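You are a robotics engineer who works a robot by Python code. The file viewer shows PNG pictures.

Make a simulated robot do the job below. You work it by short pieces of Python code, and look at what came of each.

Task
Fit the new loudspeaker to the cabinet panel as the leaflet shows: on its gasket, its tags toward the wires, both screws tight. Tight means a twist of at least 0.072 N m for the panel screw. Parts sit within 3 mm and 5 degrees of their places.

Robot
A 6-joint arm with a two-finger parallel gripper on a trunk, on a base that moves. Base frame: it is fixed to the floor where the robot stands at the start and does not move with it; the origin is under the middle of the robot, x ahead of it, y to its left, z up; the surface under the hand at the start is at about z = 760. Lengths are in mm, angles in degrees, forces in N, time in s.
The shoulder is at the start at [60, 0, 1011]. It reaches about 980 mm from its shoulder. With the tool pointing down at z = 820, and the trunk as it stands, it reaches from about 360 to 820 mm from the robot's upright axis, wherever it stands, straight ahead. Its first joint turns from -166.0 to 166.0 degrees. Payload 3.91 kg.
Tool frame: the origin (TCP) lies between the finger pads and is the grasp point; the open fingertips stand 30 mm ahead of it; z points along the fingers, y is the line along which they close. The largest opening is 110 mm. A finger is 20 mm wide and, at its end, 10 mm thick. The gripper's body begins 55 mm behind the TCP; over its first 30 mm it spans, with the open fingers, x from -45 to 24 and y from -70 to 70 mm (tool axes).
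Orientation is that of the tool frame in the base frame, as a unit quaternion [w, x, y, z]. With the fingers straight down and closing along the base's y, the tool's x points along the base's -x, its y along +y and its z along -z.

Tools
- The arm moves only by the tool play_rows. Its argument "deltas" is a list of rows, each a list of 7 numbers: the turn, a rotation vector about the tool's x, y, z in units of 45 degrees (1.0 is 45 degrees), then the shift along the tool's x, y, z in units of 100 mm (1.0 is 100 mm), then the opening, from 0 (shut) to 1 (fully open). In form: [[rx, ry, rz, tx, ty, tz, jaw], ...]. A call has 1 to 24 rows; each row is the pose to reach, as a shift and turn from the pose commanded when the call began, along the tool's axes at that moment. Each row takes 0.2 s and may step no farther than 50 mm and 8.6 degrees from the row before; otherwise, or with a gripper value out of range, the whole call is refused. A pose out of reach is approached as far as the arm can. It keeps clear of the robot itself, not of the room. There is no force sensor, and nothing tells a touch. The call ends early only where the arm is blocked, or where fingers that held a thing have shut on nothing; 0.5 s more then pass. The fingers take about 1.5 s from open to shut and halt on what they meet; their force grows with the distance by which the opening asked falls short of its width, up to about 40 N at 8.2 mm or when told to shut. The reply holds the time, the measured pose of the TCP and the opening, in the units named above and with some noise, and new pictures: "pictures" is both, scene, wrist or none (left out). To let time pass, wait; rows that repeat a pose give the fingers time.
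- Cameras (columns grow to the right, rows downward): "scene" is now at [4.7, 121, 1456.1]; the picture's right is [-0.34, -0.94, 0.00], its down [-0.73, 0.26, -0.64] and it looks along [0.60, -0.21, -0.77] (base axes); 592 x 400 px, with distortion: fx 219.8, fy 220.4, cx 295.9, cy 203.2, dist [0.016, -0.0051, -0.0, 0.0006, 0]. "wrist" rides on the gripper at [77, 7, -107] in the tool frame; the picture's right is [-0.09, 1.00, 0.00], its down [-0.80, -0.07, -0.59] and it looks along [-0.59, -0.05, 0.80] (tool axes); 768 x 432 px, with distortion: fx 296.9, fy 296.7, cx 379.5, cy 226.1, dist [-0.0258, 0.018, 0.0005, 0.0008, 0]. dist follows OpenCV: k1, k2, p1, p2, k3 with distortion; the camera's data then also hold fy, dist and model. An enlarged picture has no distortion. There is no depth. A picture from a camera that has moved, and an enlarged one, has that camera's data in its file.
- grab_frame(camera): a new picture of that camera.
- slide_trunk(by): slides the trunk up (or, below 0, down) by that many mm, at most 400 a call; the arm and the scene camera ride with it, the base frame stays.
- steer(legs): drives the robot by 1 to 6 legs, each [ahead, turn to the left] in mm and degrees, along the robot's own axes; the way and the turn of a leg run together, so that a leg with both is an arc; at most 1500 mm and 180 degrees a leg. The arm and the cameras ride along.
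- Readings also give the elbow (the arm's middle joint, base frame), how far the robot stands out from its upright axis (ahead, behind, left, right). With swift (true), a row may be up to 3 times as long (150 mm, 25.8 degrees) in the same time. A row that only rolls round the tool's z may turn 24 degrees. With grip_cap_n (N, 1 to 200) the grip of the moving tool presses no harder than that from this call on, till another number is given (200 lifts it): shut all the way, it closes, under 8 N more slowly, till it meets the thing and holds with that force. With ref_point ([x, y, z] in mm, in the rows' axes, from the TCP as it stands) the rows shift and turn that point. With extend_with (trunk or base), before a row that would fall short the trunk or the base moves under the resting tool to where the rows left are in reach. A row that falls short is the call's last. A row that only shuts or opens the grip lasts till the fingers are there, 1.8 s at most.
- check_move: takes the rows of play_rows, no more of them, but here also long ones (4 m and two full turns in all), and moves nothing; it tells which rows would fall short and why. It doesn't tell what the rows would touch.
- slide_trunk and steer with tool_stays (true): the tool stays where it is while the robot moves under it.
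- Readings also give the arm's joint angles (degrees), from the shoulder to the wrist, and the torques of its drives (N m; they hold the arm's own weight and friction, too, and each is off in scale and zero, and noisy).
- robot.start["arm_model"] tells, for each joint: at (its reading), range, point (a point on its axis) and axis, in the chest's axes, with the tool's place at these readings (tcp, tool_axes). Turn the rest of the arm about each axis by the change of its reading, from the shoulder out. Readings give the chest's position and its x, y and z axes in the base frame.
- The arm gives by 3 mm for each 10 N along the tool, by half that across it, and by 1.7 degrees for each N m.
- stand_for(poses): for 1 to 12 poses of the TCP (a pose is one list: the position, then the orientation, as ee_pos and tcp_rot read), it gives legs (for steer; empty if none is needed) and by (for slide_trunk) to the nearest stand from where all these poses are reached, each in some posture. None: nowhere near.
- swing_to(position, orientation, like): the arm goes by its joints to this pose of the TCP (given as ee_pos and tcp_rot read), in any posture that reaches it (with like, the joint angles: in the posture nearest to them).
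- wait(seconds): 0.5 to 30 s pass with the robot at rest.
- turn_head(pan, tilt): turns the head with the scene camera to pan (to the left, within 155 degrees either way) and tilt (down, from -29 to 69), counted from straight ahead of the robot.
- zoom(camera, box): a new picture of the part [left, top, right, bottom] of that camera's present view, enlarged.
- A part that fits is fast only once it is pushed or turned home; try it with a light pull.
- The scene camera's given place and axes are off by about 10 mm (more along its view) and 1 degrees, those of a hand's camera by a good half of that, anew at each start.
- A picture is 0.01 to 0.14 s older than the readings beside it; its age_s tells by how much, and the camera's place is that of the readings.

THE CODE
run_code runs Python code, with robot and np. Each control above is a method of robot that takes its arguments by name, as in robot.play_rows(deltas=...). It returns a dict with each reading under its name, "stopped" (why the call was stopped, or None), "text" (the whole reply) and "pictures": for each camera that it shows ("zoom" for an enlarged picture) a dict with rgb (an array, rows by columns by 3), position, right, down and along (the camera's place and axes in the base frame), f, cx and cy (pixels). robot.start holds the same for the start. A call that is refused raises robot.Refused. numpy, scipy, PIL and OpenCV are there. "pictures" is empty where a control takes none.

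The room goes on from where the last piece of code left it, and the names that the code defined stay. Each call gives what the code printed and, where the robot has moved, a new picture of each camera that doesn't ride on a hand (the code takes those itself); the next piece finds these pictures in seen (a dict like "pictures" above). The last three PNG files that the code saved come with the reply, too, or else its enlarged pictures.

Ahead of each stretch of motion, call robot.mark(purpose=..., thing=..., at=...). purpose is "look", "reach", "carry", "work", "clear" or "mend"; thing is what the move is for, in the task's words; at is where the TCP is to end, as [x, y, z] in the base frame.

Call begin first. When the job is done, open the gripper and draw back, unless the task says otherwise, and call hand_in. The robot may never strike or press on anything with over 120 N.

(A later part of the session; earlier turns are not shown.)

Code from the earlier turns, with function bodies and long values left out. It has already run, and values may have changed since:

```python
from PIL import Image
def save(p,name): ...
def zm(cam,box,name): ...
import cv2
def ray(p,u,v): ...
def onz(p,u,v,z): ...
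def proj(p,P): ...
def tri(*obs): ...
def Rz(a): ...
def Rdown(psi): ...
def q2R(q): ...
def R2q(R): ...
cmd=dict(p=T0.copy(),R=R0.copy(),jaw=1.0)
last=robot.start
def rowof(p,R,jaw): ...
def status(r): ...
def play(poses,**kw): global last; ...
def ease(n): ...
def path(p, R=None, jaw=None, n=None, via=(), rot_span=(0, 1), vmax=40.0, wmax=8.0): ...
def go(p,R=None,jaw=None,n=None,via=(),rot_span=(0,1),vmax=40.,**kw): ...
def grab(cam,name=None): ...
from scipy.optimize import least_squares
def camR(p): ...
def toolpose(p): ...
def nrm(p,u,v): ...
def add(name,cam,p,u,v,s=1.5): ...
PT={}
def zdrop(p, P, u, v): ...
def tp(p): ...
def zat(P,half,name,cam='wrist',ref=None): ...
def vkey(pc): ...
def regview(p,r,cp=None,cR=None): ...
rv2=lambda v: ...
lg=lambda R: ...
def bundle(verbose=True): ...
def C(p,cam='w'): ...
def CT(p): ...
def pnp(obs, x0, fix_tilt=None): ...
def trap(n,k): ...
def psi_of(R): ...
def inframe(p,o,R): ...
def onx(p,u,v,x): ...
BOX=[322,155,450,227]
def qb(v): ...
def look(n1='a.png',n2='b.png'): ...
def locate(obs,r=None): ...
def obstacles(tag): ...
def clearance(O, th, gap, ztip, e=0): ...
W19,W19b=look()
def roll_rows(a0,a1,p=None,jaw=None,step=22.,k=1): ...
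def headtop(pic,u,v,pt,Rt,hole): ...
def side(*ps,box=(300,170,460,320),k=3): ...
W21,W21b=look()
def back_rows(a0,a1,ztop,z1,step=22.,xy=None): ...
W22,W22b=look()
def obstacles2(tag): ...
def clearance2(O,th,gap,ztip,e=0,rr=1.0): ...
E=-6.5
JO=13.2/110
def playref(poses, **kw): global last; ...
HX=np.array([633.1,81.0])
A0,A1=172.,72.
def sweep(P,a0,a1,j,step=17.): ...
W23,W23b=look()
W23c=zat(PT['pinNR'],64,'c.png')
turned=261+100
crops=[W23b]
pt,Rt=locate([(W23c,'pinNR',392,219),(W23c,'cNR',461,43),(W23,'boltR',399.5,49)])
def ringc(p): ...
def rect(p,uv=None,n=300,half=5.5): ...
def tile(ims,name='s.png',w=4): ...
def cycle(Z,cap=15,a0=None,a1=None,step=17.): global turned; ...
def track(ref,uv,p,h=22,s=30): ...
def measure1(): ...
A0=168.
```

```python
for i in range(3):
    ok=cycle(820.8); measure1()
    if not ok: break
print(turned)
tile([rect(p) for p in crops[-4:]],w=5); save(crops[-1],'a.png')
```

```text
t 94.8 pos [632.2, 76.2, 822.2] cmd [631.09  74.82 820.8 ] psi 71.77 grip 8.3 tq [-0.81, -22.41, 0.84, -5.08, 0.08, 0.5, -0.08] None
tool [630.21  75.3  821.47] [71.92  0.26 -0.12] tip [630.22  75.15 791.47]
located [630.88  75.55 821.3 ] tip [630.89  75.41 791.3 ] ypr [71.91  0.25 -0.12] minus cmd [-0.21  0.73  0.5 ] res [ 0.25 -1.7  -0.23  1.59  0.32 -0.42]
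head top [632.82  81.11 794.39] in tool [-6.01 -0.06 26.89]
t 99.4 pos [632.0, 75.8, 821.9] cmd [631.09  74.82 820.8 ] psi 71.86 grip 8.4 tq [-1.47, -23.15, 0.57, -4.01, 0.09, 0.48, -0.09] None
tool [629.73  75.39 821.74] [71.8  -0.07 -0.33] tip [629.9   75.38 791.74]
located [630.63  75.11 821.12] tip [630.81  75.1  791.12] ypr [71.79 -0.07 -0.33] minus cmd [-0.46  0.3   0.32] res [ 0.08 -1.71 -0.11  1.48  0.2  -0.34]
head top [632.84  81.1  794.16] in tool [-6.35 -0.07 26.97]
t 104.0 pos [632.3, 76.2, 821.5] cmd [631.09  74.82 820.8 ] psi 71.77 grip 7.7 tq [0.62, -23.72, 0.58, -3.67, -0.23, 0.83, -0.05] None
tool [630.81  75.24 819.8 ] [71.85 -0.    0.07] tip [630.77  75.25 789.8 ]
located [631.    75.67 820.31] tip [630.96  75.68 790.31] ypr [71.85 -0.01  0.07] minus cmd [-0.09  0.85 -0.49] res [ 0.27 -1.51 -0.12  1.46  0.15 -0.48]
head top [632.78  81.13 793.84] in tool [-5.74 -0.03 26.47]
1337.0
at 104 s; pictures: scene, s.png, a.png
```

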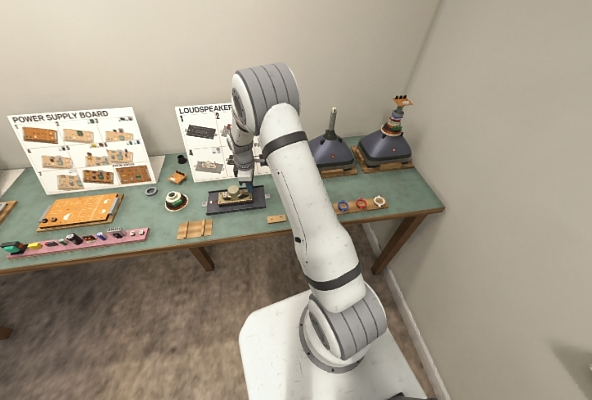

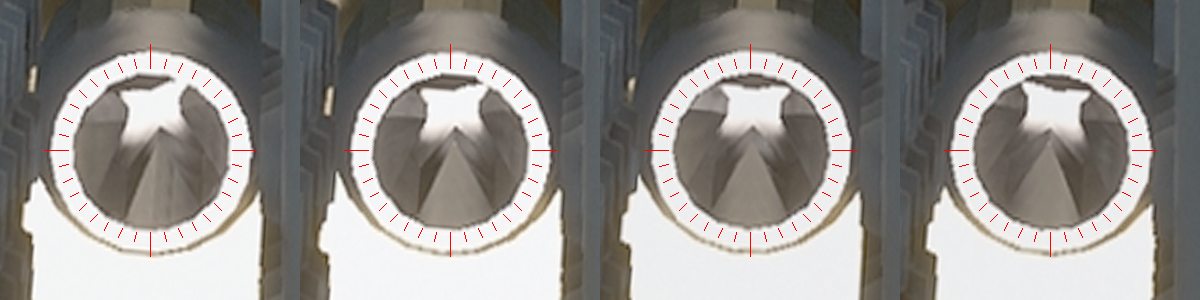

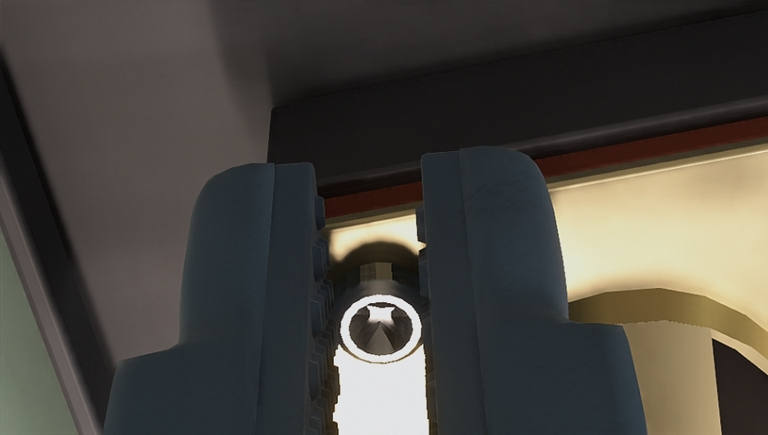

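```python
for i in range(2):
    ok=cycle(820.4); measure1()
    if not ok: break
print(turned)
tile([rect(p) for p in crops[-3:]],w=5); save(crops[-1],'a.png')
```

```text
t 108.7 pos [631.1, 75.5, 820.4] cmd [631.09  74.82 820.4 ] psi 72.02 grip 8.2 tq [-0.66, -24.97, 0.56, -5.22, 0.2, 0.18, -0.09] None
tool [628.96  74.88 819.86] [71.92 -0.1  -0.2 ] tip [629.08  74.9  789.86]
located [630.57  75.1  819.78] tip [630.69  75.12 789.78] ypr [71.91 -0.1  -0.21] minus cmd [-0.53  0.28 -0.62] res [-0.03 -1.36 -0.12  1.44 -0.2  -0.59]
head top [632.7   81.16 793.48] in tool [-6.37 -0.05 26.31]
t 113.4 pos [631.0, 76.7, 821.8] cmd [631.09  74.82 820.4 ] psi 72.02 grip 7.6 tq [-0.61, -23.33, 0.67, -4.73, 0.01, 0.29, -0.1] None
tool [629.13  74.33 822.31] [71.97 -0.21 -0.18] tip [629.26  74.4  792.31]
located [630.72  75.11 821.27] tip [630.85  75.18 791.27] ypr [71.96 -0.22 -0.2 ] minus cmd [-0.37  0.29  0.87] res [-0.05 -1.71 -0.31  1.59  0.44 -0.34]
head top [632.85  81.1  793.66] in tool [-6.25 -0.07 27.63]
1529.0
at 113 s; pictures: scene, s.png, a.png
```

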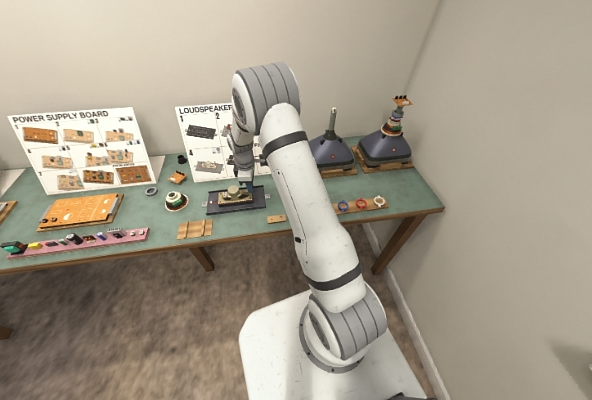

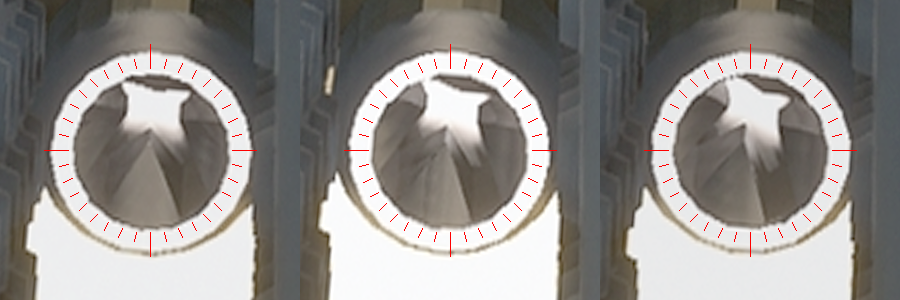

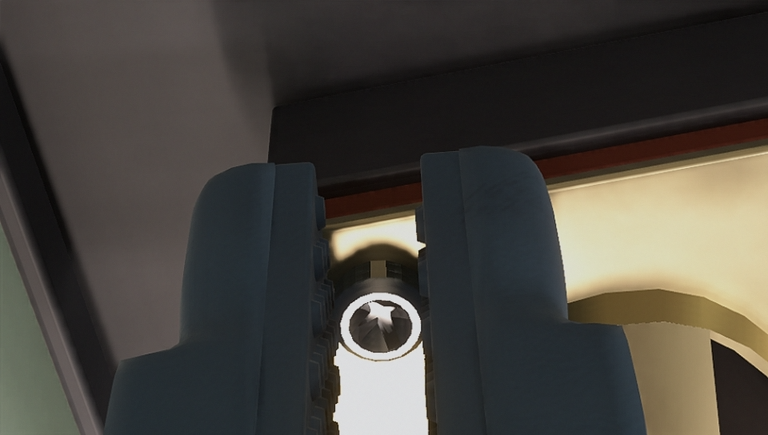

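```python
zs=[821.73,821.9,823.4,823.9,822.87,821.39,820.78,820.67,821.3,821.12,820.31,819.78,821.27]
def ringfit(p):
    u0,v0=ringc(p); g=p['rgb'].astype(np.float32).mean(2); pts=[]
    from scipy.ndimage import map_coordinates
    for a in np.radians(np.r_[np.arange(-110,111,4)]):
        rr=np.arange(30,48,0.1); s=map_coordinates(g,[v0-rr*0.85*np.cos(a),u0+rr*np.sin(a)],order=1)
        k=np.argmax(s[:110]>=s[:110].max()-5); th=(s[k]+s[k:].min())/2; m=k+np.argmax(s[k:]<th); pts.append((u0+rr[m]*np.sin(a),v0-rr[m]*0.85*np.cos(a)))
    pts=np.array(pts); s=least_squares(lambda x:np.hypot(pts[:,0]-x[0],(pts[:,1]-x[1])/0.85)-x[2],[u0,v0,40.],loss='soft_l1',f_scale=0.3); return s.x
for p,z in zip(crops,zs):
    u,v,rad=ringfit(p); e=track(crops[8],(273,106),p,18)
    Rt=Rdown(71.85); a=onz(CT(p),*e,z-767.2)   # seat's bottom corner, fixed
    o,d=ray(CT(p),u,v); corner=np.r_[PT['cFR'][:2],767.2]; hx=(a+Rt.T@(PT['hFR']-corner))[0]
    print(round(z-(o+d*(hx-o[0])/d[0])[2],2),round(rad,2),np.round([u,v],1))
```

```text
797.43 40.69 [380.7 337.4]
797.46 40.63 [380.6 336.2]
797.15 40.41 [380.1 323.5]
797.05 40.22 [380.9 328.7]
796.65 40.25 [380.6 328.1]
796.28 40.51 [380.2 329.1]
796.43 40.55 [380.7 335.8]
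796.02 40.56 [380.4 335.5]
795.63 40.44 [380.2 328.4]
795.8 40.34 [380.4 331. ]
795.34 40.55 [380.4 328.5]
795.25 40.44 [380.8 335.5]
795.22 40.28 [380.3 326.3]
at 113 s; pictures: none, as the robot has not moved
```

```python
ok=cycle(820.0,a0=132.); measure1()
tile([rect(p) for p in crops[-3:]],w=5); save(crops[-1],'a.png')
```

```text
t 117.4 pos [630.8, 75.9, 820.4] cmd [631.09  74.82 820.  ] psi 71.77 grip 8.1 tq [0.32, -23.34, 0.82, -4.47, -0.13, 0.85, -0.16] None
tool [630.66  75.43 821.05] [71.73 -0.01 -0.21] tip [630.77  75.4  791.05]
located [630.86  75.61 820.32] tip [630.97  75.59 790.32] ypr [71.71 -0.02 -0.21] minus cmd [-0.23  0.8   0.32] res [-0.14 -1.53  0.07  1.53  0.13 -0.4 ]
head top [632.8   81.12 793.35] in tool [-5.83 -0.02 26.97]
at 117 s; pictures: scene, s.png, a.png
```

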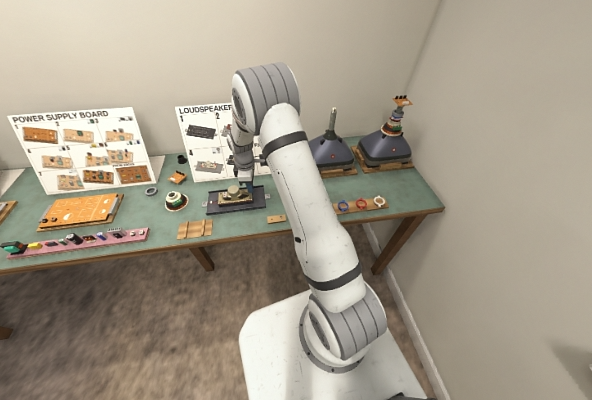

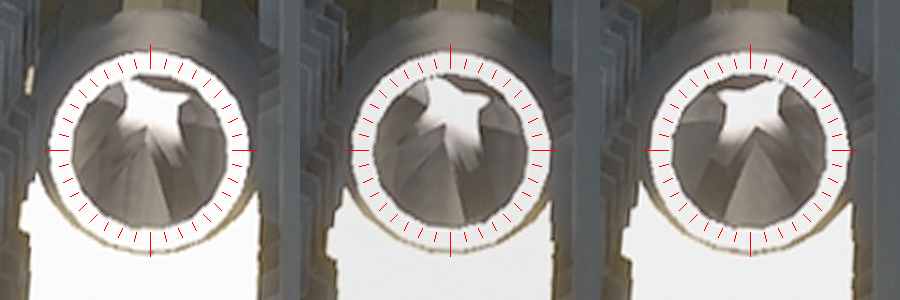

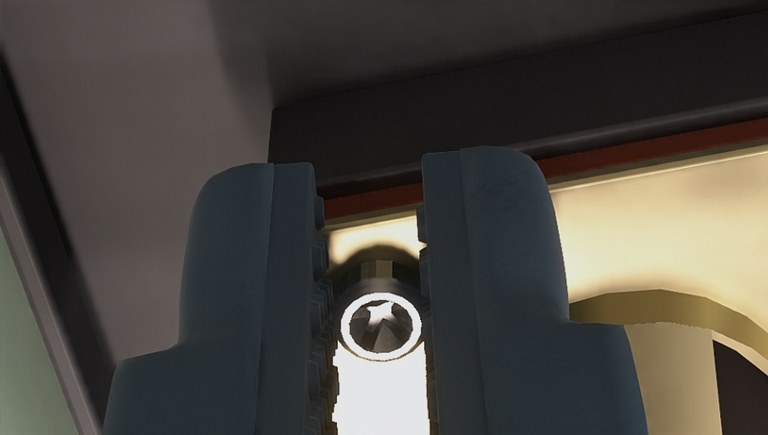

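```python
ok=cycle(820.0,a0=152.); measure1(); print(turned)
tile([rect(p) for p in crops[-3:]],w=5); save(crops[-1],'a.png')
```

```text
t 121.6 pos [631.2, 74.3, 821.0] cmd [631.09  74.82 820.  ] psi 72.02 grip 7.6 tq [-0.31, -22.38, 0.61, -4.8, 0.01, 0.15, -0.1] None
tool [630.52  75.09 822.02] [72.02  0.05  0.16] tip [630.43  75.09 792.02]
located [630.85  74.68 821.01] tip [630.77  74.68 791.01] ypr [72.01  0.04  0.16] minus cmd [-0.24 -0.14  1.01] res [ 0.09 -1.71 -0.11  1.63  0.14 -0.12]
head top [632.92  81.07 793.12] in tool [-6.74 -0.07 27.88]
1669.0
at 122 s; pictures: scene, s.png, a.png
```

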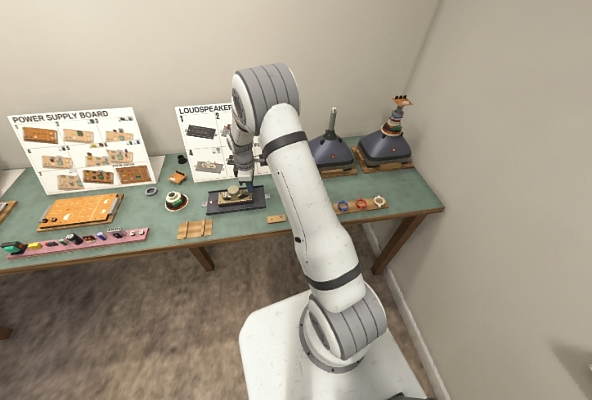

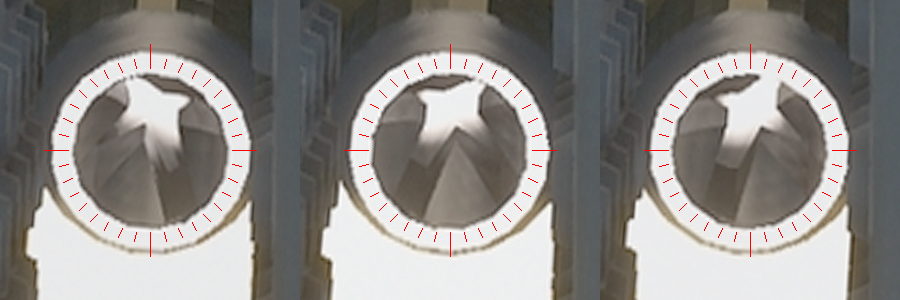

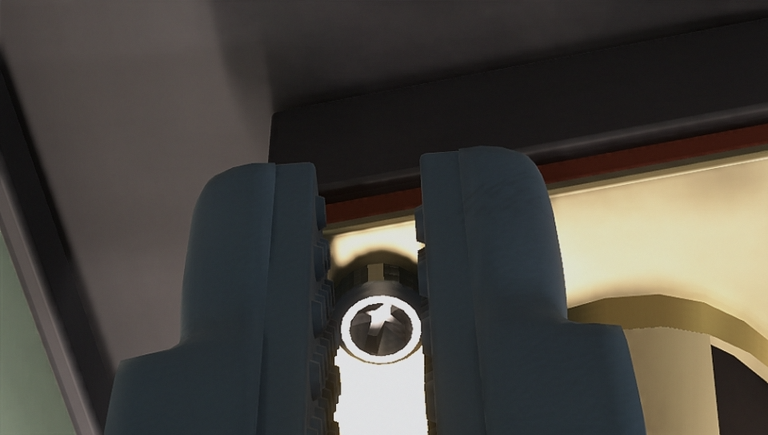

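```python
A1=77.
ok=cycle(819.4,a0=157.); print(turned)
tile([rect(p) for p in crops[-3:]],w=5); save(crops[-1],'a.png')
```

```text
t 126.0 pos [631.5, 75.2, 820.0] cmd [631.64  74.67 819.4 ] psi 76.76 grip 7.9 tq [-0.4, -24.88, 0.89, -5.71, 0.08, 0.0, -0.15] None
tool [631.23  75.95 818.47] [76.73  0.17  0.05] tip [631.18  75.88 788.47]
1749.0
at 126 s; pictures: scene, s.png, a.png
```

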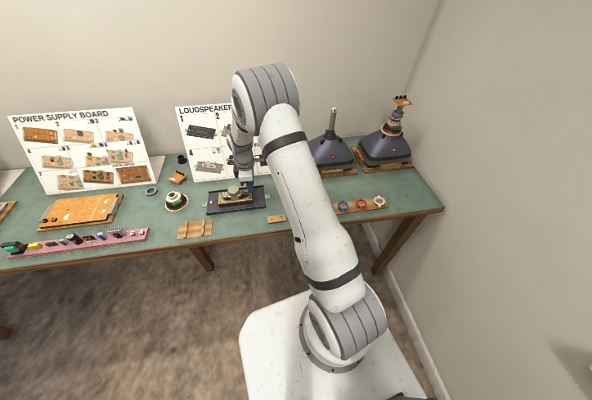

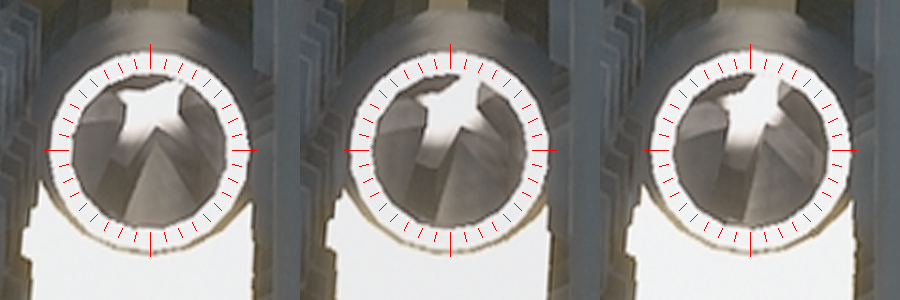

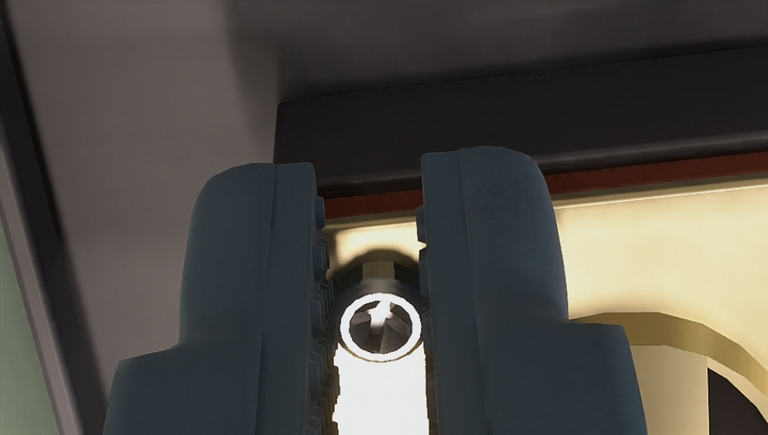

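```python
def measure2():
    Wf=grab('wrist'); Wc=zat(PT['pinNR'],64,'c.png',ref=W23); Wb=robot.zoom(camera='wrist',box=BOX)['pictures']['zoom']
    pt,Rt=locate([(Wc,'pinNR',*track(W23c,(392,219),Wc,16,70)),(Wc,'cNR',*track(W23c,(461,43),Wc,14,70)),(Wf,'boltR',*(np.array(track(W23,(399,49),Wf,12))+[0.5,0]))])
    return headtop(Wb,*(ringfit(Wb)[:2]+[0.3,0.6]),pt,Rt,'hFR')
measure2()
ok=cycle(819.5,a0=152.); print(turned); measure2()
tile([rect(p) for p in crops[-3:]],w=5); save(crops[-1],'a.png')
```

```text
located [631.42  75.92 819.24] tip [631.37  75.85 789.24] ypr [76.71  0.16  0.06] minus cmd [-0.21  1.26 -0.16] res [-0.22 -1.42  0.25  1.69 -0.02 -0.76]
head top [632.66  81.16 792.94] in tool [-5.45 -0.03 26.28]
t 130.3 pos [631.8, 74.9, 820.2] cmd [631.64  74.67 819.5 ] psi 76.93 grip 8.0 tq [-0.95, -23.0, 0.39, -3.96, 0.08, 0.43, -0.06] None
tool [631.25  74.49 820.72] [77.06  0.29 -0.11] tip [631.27  74.33 790.72]
1824.0
located [631.44  74.86 820.05] tip [631.46  74.7  790.05] ypr [77.04  0.29 -0.11] minus cmd [-0.2   0.19  0.55] res [-0.11 -1.86  0.05  1.87  0.55 -0.18]
head top [632.96  81.07 793.14] in tool [-6.53 -0.04 26.87]
at 130 s; pictures: scene, c.png, s.png, a.png
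```

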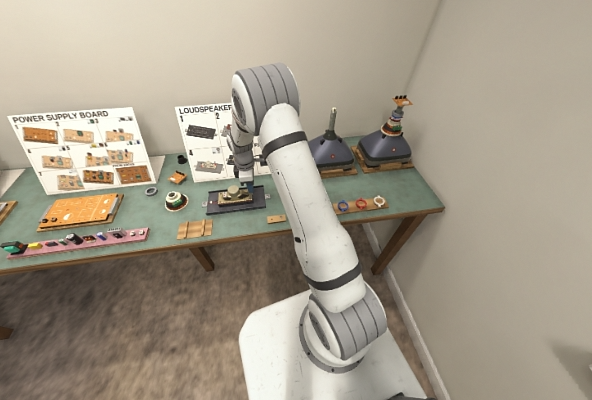

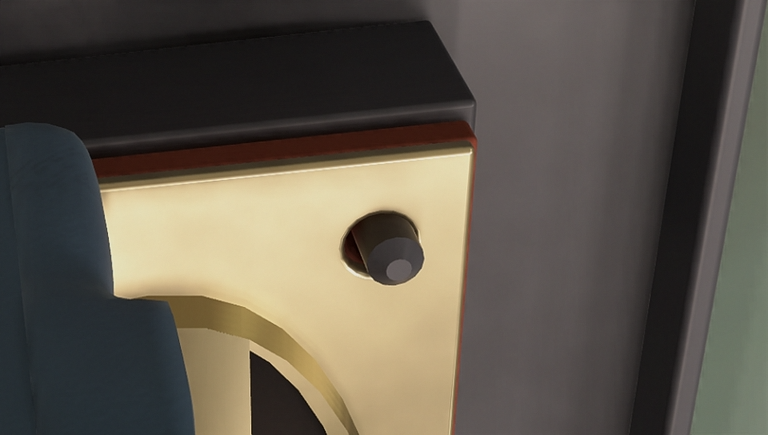

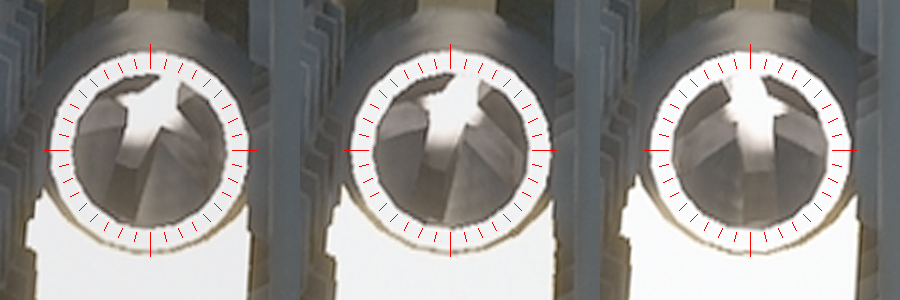

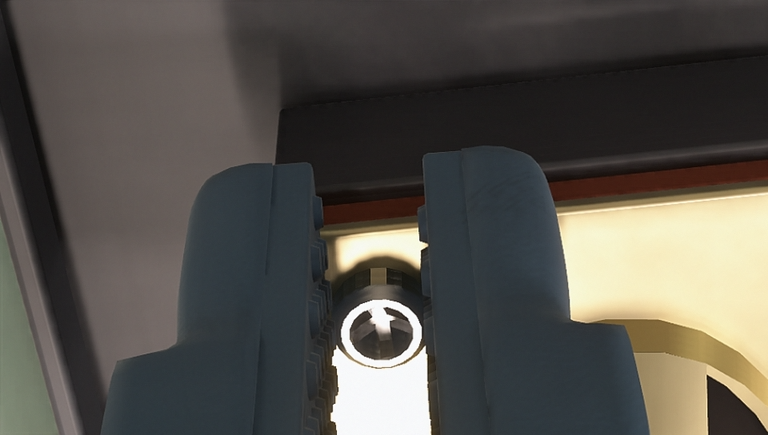

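```python
ok=cycle(819.6,a0=122.,step=12); print(turned); measure2()
tile([rect(p) for p in crops[-3:]],w=5); save(crops[-1],'a.png')
```

```text
t 134.0 pos [631.8, 74.8, 820.2] cmd [631.64  74.67 819.6 ] psi 76.6 grip 8.0 tq [-0.32, -24.26, 0.6, -4.67, -0.03, 0.43, -0.08] None
tool [631.67  75.28 820.26] [76.82  0.02  0.1 ] tip [631.62  75.28 790.26]
1869.0
located [631.34  74.95 819.84] tip [631.29  74.95 789.84] ypr [76.81  0.02  0.11] minus cmd [-0.29  0.28  0.24] res [-0.03 -1.64  0.08  1.59  0.41 -0.37]
head top [632.82  81.11 793.1 ] in tool [-6.34 -0.08 26.74]
at 134 s; pictures: scene, c.png, s.png, a.png
```

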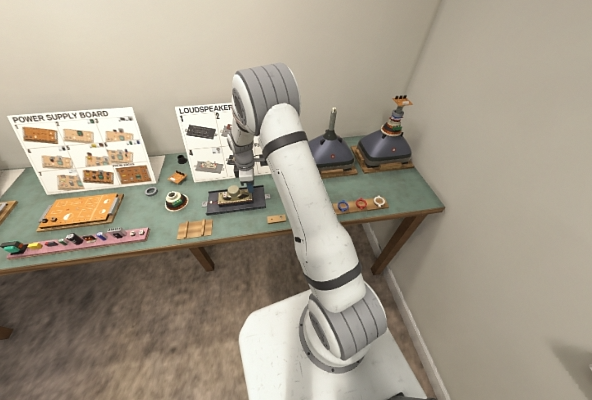

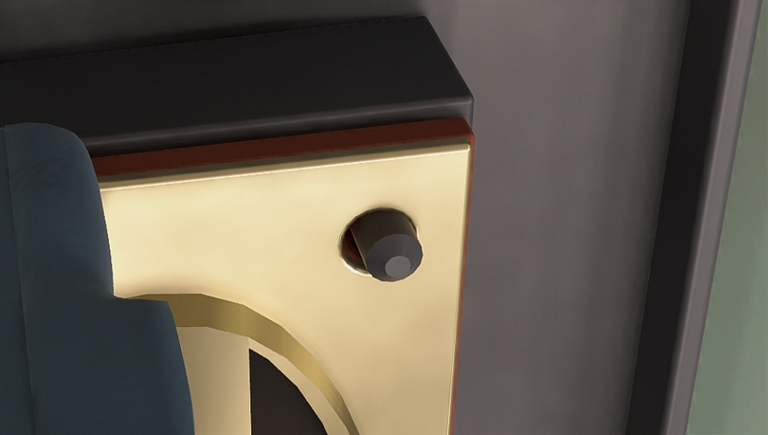

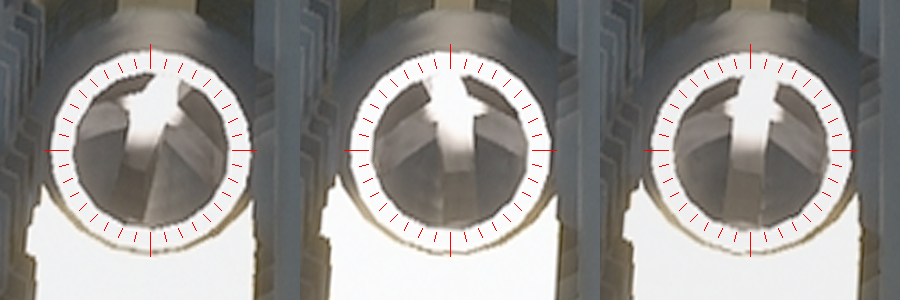

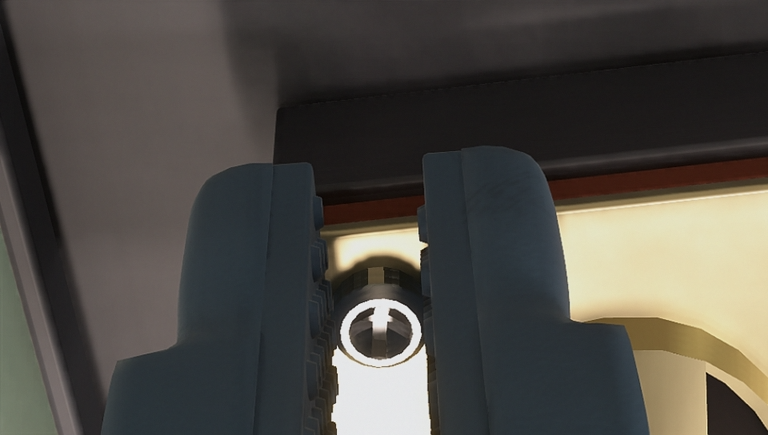

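```python
ok=cycle(819.6,cap=28,a0=127.,a1=107.,step=6)
P=np.r_[HX,819.6]; a=107.; tq=[last['joint torques'][6]]
for i in range(5):
    r=playref([(P,a-1.5,0.0),(P,a-3,0.0)]); a-=3; tq.append(r['joint torques'][6])
    p=robot.zoom(camera='wrist',box=BOX)['pictures']['zoom']; crops.append(p); tp(p)
print(tq,np.mean(tq))
tile([rect(p) for p in crops[-7:]],w=4); save(crops[-1],'a.png')
```

```text
t 137.6 pos [634.6, 75.0, 820.3] cmd [635.    74.78 819.6 ] psi 107.25 grip 7.1 tq [-0.84, -22.93, 0.32, -4.0, -0.03, 0.4, -0.04] None
tool [634.42  74.6  820.02] [107.05  -0.24  -0.02] tip [634.39  74.72 790.02]
t 138.4 pos [634.2, 75.2, 820.4] cmd [634.67  74.69 819.6 ] psi 103.97 grip 7.1 tq [0.42, -22.1, 0.81, -3.77, -0.06, 0.9, -0.15] None
tool [634.2   74.59 821.58] [103.89   0.18  -0.17] tip [634.31  74.52 791.58]
t 139.1 pos [635.4, 75.1, 822.1] cmd [634.34  74.62 819.6 ] psi 100.87 grip 7.1 tq [-0.97, -22.91, 0.8, -3.71, 0.1, 0.52, -0.12] None
tool [633.28  76.12 820.6 ] [100.99   0.1   -0.2 ] tip [633.39  76.09 790.6 ]
t 139.8 pos [635.0, 75.2, 822.1] cmd [634.    74.56 819.6 ] psi 97.95 grip 7.6 tq [-1.07, -21.45, 0.63, -3.67, 0.15, 0.58, -0.08] None
tool [632.72  74.74 821.77] [97.91  0.19 -0.23] tip [632.85  74.65 791.77]
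t 140.3 pos [634.0, 75.1, 820.5] cmd [633.67  74.52 819.6 ] psi 95.35 grip 7.5 tq [0.73, -20.67, 0.78, -3.67, -0.09, 0.87, -0.08] None
tool [633.26  75.38 820.27] [95.27 -0.18 -0.21] tip [633.37  75.49 790.27]
t 141.0 pos [633.7, 75.0, 820.5] cmd [633.33  74.5  819.6 ] psi 92.11 grip 7.1 tq [0.95, -21.55, 0.56, -2.82, -0.15, 0.59, -0.05] None
tool [631.61  74.94 820.74] [92.18 -0.17 -0.08] tip [631.65  75.03 790.74]
[-0.04, -0.15, -0.12, -0.08, -0.08, -0.05] -0.08666666666666667
at 141 s; pictures: scene, s.png, a.png
```

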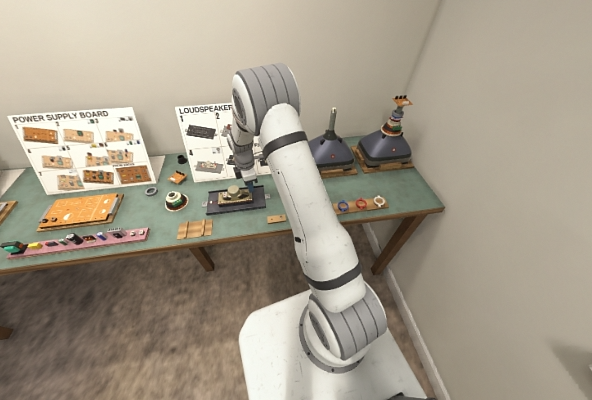

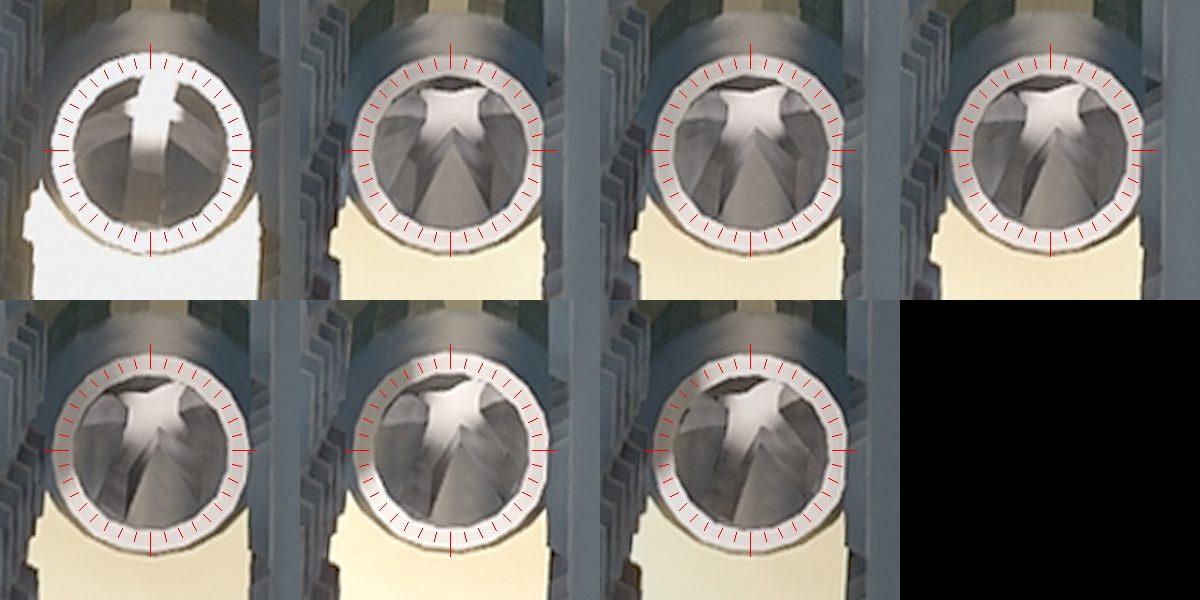

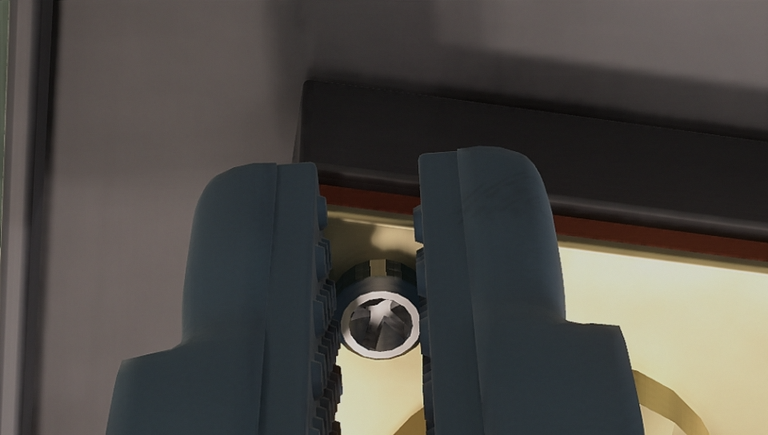

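```python
before=crops[-1]; t0=np.array(last['joint torques'])
Pt=P+Rdown(a)@[-3.6,0,0]
robot.mark(purpose='work',thing='panel screw',at=(Pt-Rdown(a)@[E,0,0]).tolist())
r=playref([((P+Pt)/2,a,0.0),(Pt,a,0.0)])
after=zm('wrist',BOX,'a.png'); tp(after)
print(np.array(r['joint torques'])-t0, track(before,(380,325),after,34,45))
```

```text
t 141.9 pos [633.6, 75.4, 820.5] cmd [633.2  78.1 819.6] psi 91.78 grip 7.1 tq [-6.5, -22.87, 0.66, -4.08, 1.47, 0.31, -0.12] None
5.98 times; it has an f, cx and cy of its own (435, 768, 3)
tool [633.82  75.44 819.38] [91.78  0.4  -0.16] tip [633.9   75.23 789.38]
[-7.45 -1.32  0.1  -1.26  1.62 -0.28 -0.07] (np.float64(379.913327857852), np.float64(324.2494530081749))
at 142 s; pictures: scene, a.png
```

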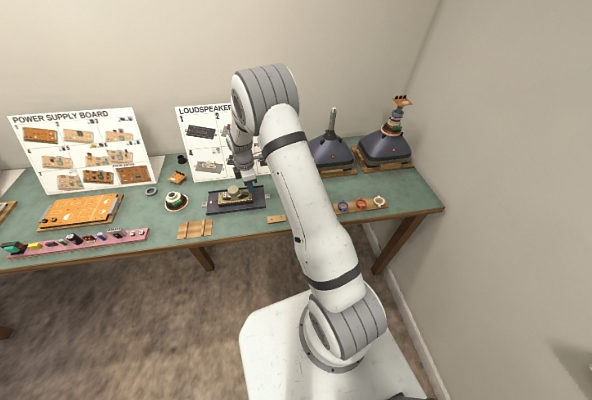

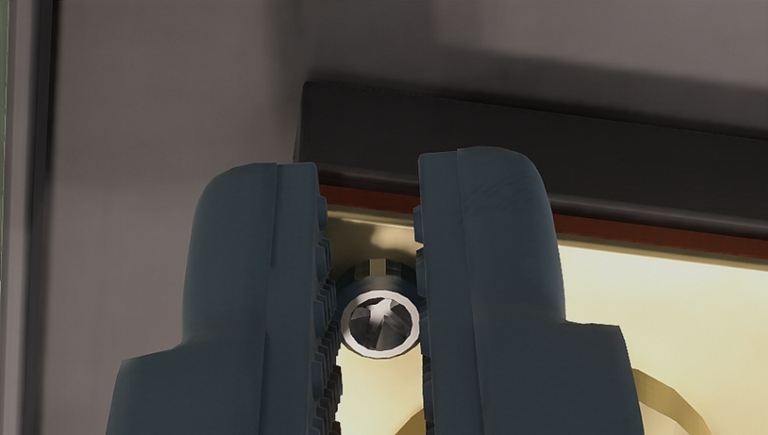

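```python
r=playref([(Pt,a,0.0),(Pt,a,0.0)],grip_cap_n=10)
after=zm('wrist',BOX,'a.png'); tp(after)
print(track(before,(380,325),after,34,45))
```

```text
t 142.3 pos [633.6, 75.5, 820.5] cmd [633.2  78.1 819.6] psi 91.78 grip 7.1 tq [-6.0, -22.39, 0.56, -4.74, 1.35, 0.38, -0.06] None
5.98 times; it has an f, cx and cy of its own (435, 768, 3)
tool [633.83  75.55 819.45] [91.77  0.5  -0.15] tip [633.91  75.3  789.45]
(np.float64(379.9169016033411), np.float64(323.8137081414461))
at 142 s; pictures: scene, a.png
```

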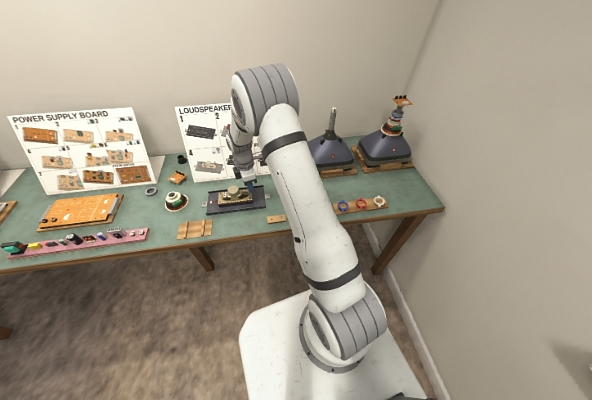

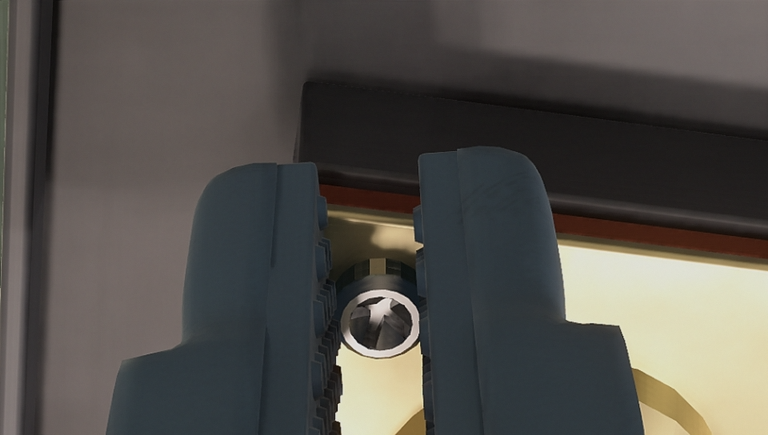

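```python
Pt2=P+Rdown(a)@[-7.2,0,0]
r=playref([((Pt+Pt2)/2,a,0.0),(Pt2,a,0.0)],grip_cap_n=28)
after=zm('wrist',BOX,'a.png'); tp(after)
print(track(before,(380,325),after,34,80))
```

```text
t 142.9 pos [632.9, 76.6, 820.7] cmd [633.08  81.7  819.6 ] psi 91.94 grip 7.1 tq [-11.34, -22.25, 0.81, -5.3, 2.67, 0.13, -0.09] None
5.98 times; it has an f, cx and cy of its own (435, 768, 3)
tool [632.7   75.22 820.8 ] [91.8   0.84 -0.15] tip [632.79  74.78 790.81]
(np.float64(379.8439055979252), np.float64(322.88087067753077))
at 143 s; pictures: scene, a.png
```

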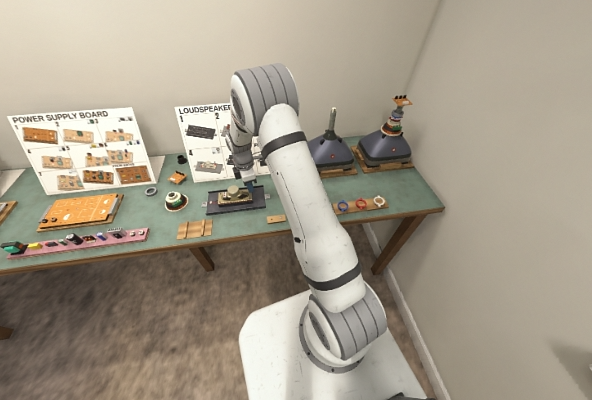

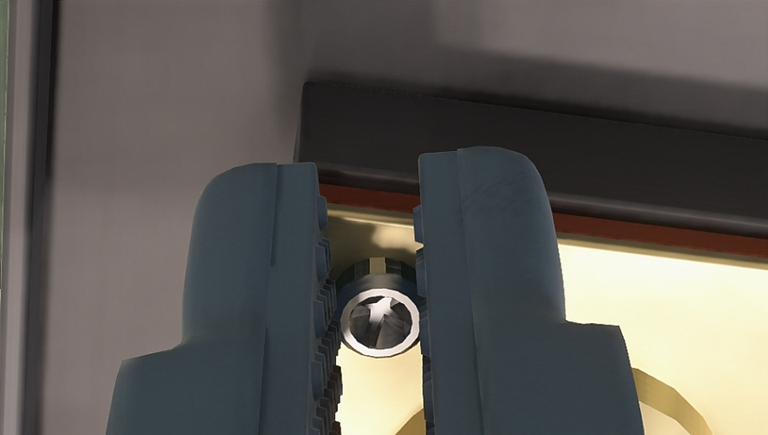

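```python
robot.mark(purpose='clear',thing='panel screw',at=(P-Rdown(a)@[E,0,0]+[0,0,28]).tolist())
j=15/110
r=playref([(Pt,a,0.0),(P,a,0.0),(P,a,j),(P+[0,0,7],a,j),(P+[0,0,20],a,j),(P+[0,0,28],a,j)])
Wq=grab('wrist'); tp(Wq); Wq1=zat(np.r_[PT['hFR'][:2],791],64,'a.png'); Sq=zm('scene',[232,180,262,200],'b.png')
E=6.5; tgt=np.r_[PT['scrR'][:2]+[0.2,-0.2],801.6]-Rdown(168)@[E,0,0]
robot.mark(purpose='reach',thing='panel screw',at=tgt.tolist())
n=16; ps=path(tgt,n=n,via=[[600,60,870],[tgt[0],tgt[1],885],[tgt[0],tgt[1],855],[tgt[0],tgt[1],830]])
f=np.r_[trap(11,2),np.ones(n-11)]
r=play([(Pp,Rdown(a+ff*(168-a)),j+ff*3/110) for (Pp,_,_),ff in zip(ps,f)])
W30,W30b=look('c.png')
print(onz(CT(W30b),376,205,26.7))
```

```text
t 145.4 pos [633.6, 74.9, 846.7] cmd [633.33  74.5  847.6 ] psi 91.78 grip 15.5 tq [0.11, -23.79, 0.53, -6.17, -0.01, -0.08, -0.13] None
tool [633.21  73.69 846.12] [91.74  0.2   0.08] tip [633.17  73.58 816.12]
15.81 times; it has an f, cx and cy of its own (399, 592, 3)
t 148.9 pos [467.9, 0.8, 800.4] ypr [167.95  -0.01  -0.11] grip 18.5 stopped None
  cmd [467.18   0.1  801.6 ] [168.   0.   0.] J [0.0, 30.6, 0.0, 127.9, 0.2, 21.4, -168.0] tq [0.11, -18.18, 0.47, -3.15, -0.05, -0.11, -0.05] chest [0.3, 0.5, 1011.0]
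tool [467.58  -0.55 800.38] [167.96   0.17  -0.06] tip [467.67  -0.54 770.38]
5.98 times; it has an f, cx and cy of its own (435, 768, 3)
[ 6.82  0.51 26.7 ]
at 149 s; pictures: scene, a.png, b.png, c.png
```

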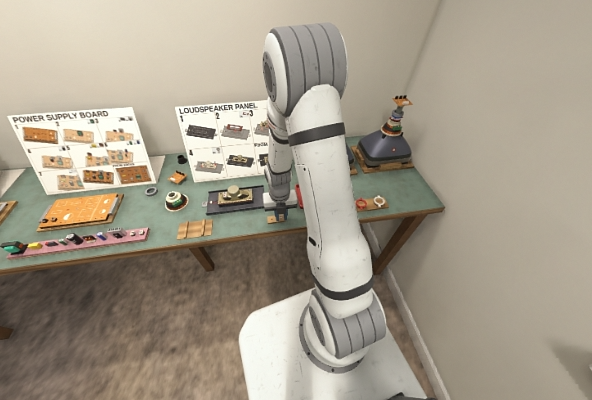

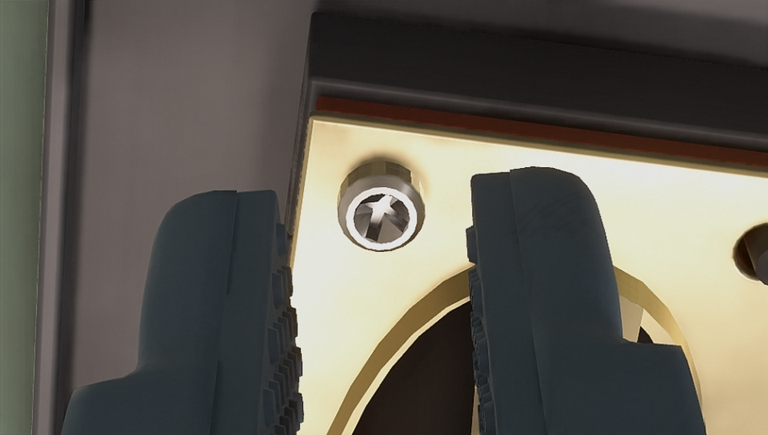

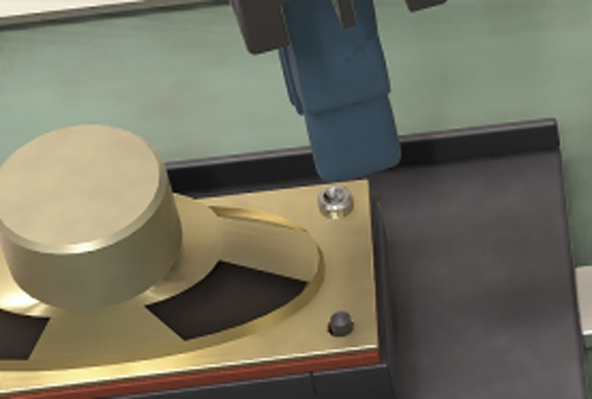

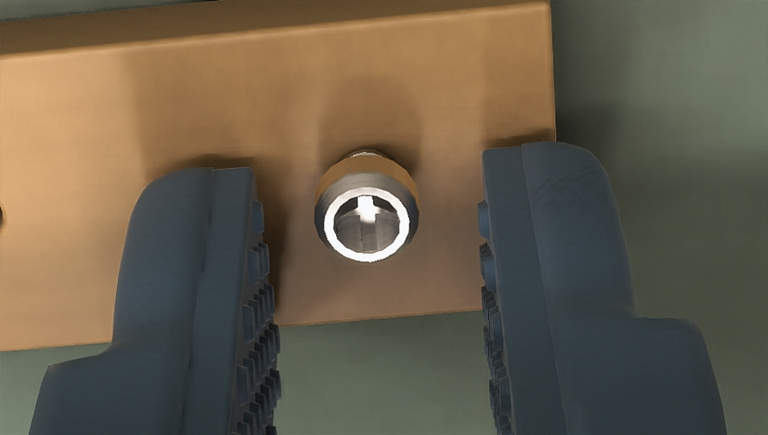

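```python
r=play([(cmd['p'],cmd['R'],0.0)],grip_cap_n=20)
W31b=zm('wrist',BOX,'a.png')
if r['grip_width']>6:
    E=5.4; A0=170.
    tgt=np.r_[PT['hNL'][:2]+[0.4,0.2],835]-Rdown(A0)@[E,0,0]
    robot.mark(purpose='carry',thing='panel screw',at=[tgt[0],tgt[1],823])
    p0=cmd['p'].copy()
    r=go(tgt,Rdown(A0),n=16,via=[p0+[0,0,40],p0+[0,0,60],p0+[0,0,70],[530,200,865],[tgt[0]-5,tgt[1],860]],rot_span=(0.15,1))
    W32=grab('wrist'); tp(W32); regview(W32,r,cmd['p'].copy(),cmd['R'].copy())
    W32b=zm('wrist',BOX,'b.png'); W32a=zm('wrist',[240,70,460,194],'c.png')
```

```text
t 150.0 pos [467.3, 0.4, 801.0] ypr [167.95  -0.01  -0.11] grip 8.4 stopped None
  cmd [467.18   0.1  801.6 ] [168.   0.   0.] J [0.0, 30.5, 0.0, 127.9, 0.1, 21.5, -168.0] tq [-0.15, -16.92, 0.52, -3.88, -0.08, -0.09, -0.04] chest [0.1, 0.5, 1011.0]
5.98 times; it has an f, cx and cy of its own (435, 768, 3)
t 153.5 pos [605.8, 201.9, 833.7] ypr [169.67   0.     0.  ] grip 8.3 stopped None
  cmd [608.52 201.96 835.  ] [170.   0.   0.] J [-20.4, 42.7, 0.0, 93.4, -0.1, 44.0, -149.4] tq [0.19, -24.2, 0.52, -5.83, -0.02, -0.13, -0.08] chest [0.3, 0.6, 1011.0]
tool [606.42 202.91 833.43] [169.82   0.05   0.04] tip [606.44 202.88 803.43]
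5.98 times; it has an f, cx and cy of its own (435, 768, 3)
3.46 times; it has an f, cx and cy of its own (435, 768, 3)
at 154 s; pictures: scene, a.png, b.png, c.png
```

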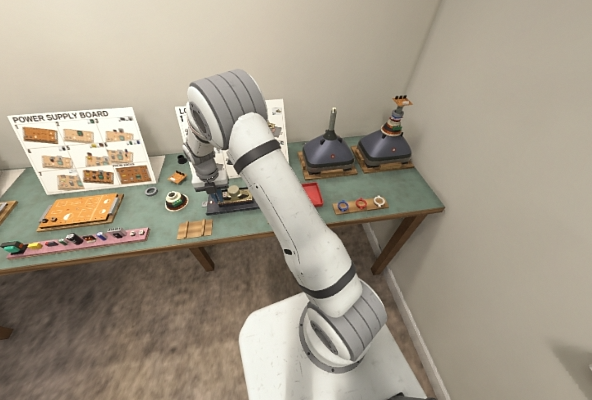

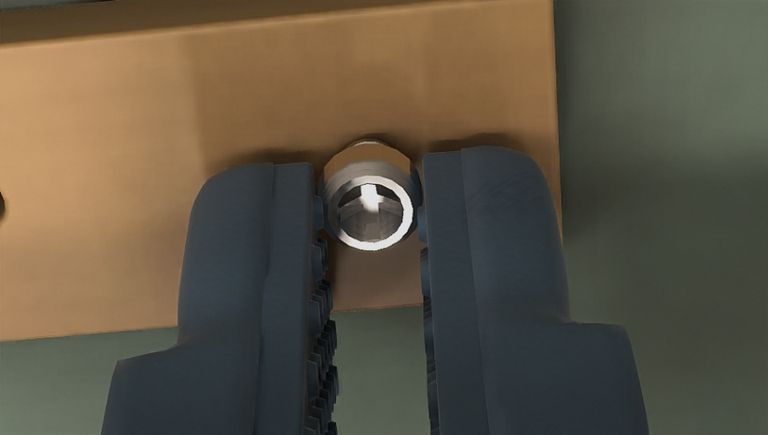

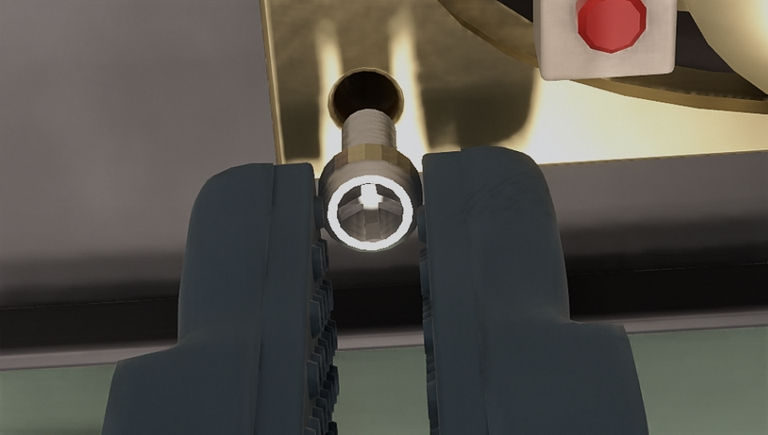

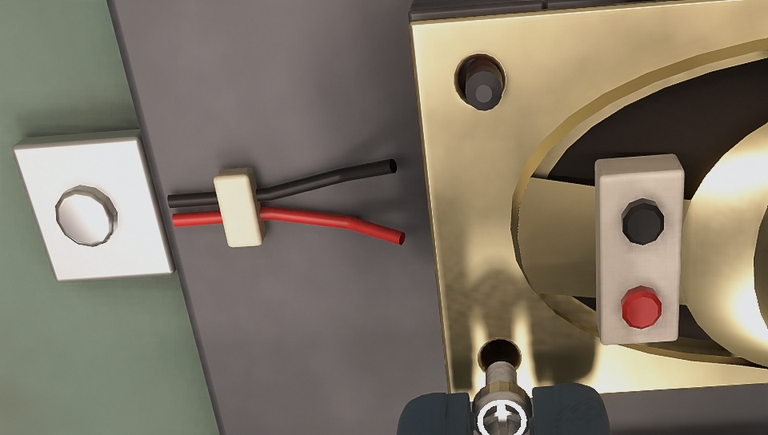

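```python
L32=[('pinFL',484,94),('tab2',13,146),('tab1',57,281),('tab4',173,274),('tab3',137,138),('boltL',81,218)]
pt,Rt=locate([(W32a,*x) for x in L32])
pt0,Rt0=locate([(W30b,'scrR',367,224),(W30b,'bFR',550,0.0)],r=dict(ee_pos=[467.9,0.8,800.4]))
top=onz(CT(W32b),370.5,213.5,26.2); print('head top',top,'tip',zdrop(CT(W32b),top+[2.2,0,0],368,108))
print('plate hole',pt+Rt@onz(CT(W32b),366,97,pt[2]-788.8),PT['hNL'])
print('offset',PT['hNL']-(pt+Rt@np.r_[top[:2],41.8]))
print('tag corner',pt+Rt@onz(CT(W32b),541,81,pt[2]-806.2))
```

```text
located [606.43 202.55 833.32] tip [606.45 202.52 803.32] ypr [169.83   0.04   0.04] minus cmd [-2.09  0.59 -1.68] res [-0.69 -0.35 -0.94  0.53 -0.91 -0.49  0.22 -0.1   0.94 -0.3   1.36  0.5 ]
located [467.36  -0.09 800.03] tip [467.45  -0.08 770.03] ypr [167.95   0.16  -0.06] minus cmd [-141.16 -202.05  -34.97] res [ 0.43 -1.09 -0.31  1.07]
head top [ 6.31 -0.01 26.2 ] tip [ 8.51  0.07 42.01]
plate hole [614.77 201.13 788.81] [613.44 200.82 783.16]
offset [ 0.77 -0.58 -8.37]
tag corner [620.53 184.84 806.22]
at 154 s; pictures: none, as the robot has not moved
```

```python
E=6.3
tgt=cmd['p']+[1.0,-0.5,0]; tgt[2]=828.5
robot.mark(purpose='carry',thing='panel screw',at=[tgt[0],tgt[1],822.5])
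r=go(tgt,n=4,via=[[tgt[0],tgt[1],835]])
def measure3():
    Wa=robot.zoom(camera='wrist',box=[240,70,460,194])['pictures']['zoom']; save(Wa,'c.png')
    pt,Rt=locate([(Wa,n,*track(W32a,(u,v),Wa,12,40)) for n,u,v in L32 if n!='tab2'])
    Wb=zm('wrist',BOX,'b.png'); uv=np.array(track(W32b,(370,213),Wb,40,20))+0.5; print(uv)
    print('offset',PT['hNL']-(pt+Rt@np.r_[E,0,42.0])); return pt,Rt,Wb,uv
pt,Rt,W33b,uv=measure3()
```

```text
t 154.4 pos [609.5, 201.1, 830.2] ypr [169.67   0.     0.  ] grip 8.3 stopped None
  cmd [609.52 201.46 828.5 ] [170.   0.   0.] J [-20.2, 43.4, 0.0, 93.0, -0.1, 43.6, -149.6] tq [0.03, -21.91, 0.4, -5.31, -0.08, -0.36, -0.04] chest [-0.1, 0.5, 1011.1]
located [608.61 201.59 828.9 ] tip [608.65 201.54 798.9 ] ypr [169.79   0.09   0.09] minus cmd [-0.91  0.13  0.4 ] res [-1.19 -0.98 -0.9  -0.83  0.13 -0.39  0.78 -0.49  1.56  2.98]
5.98 times; it has an f, cx and cy of its own (435, 768, 3)
[370.49 213.48]
offset [-1.42  0.42 -3.75]
at 154 s; pictures: scene, c.png, b.png
```

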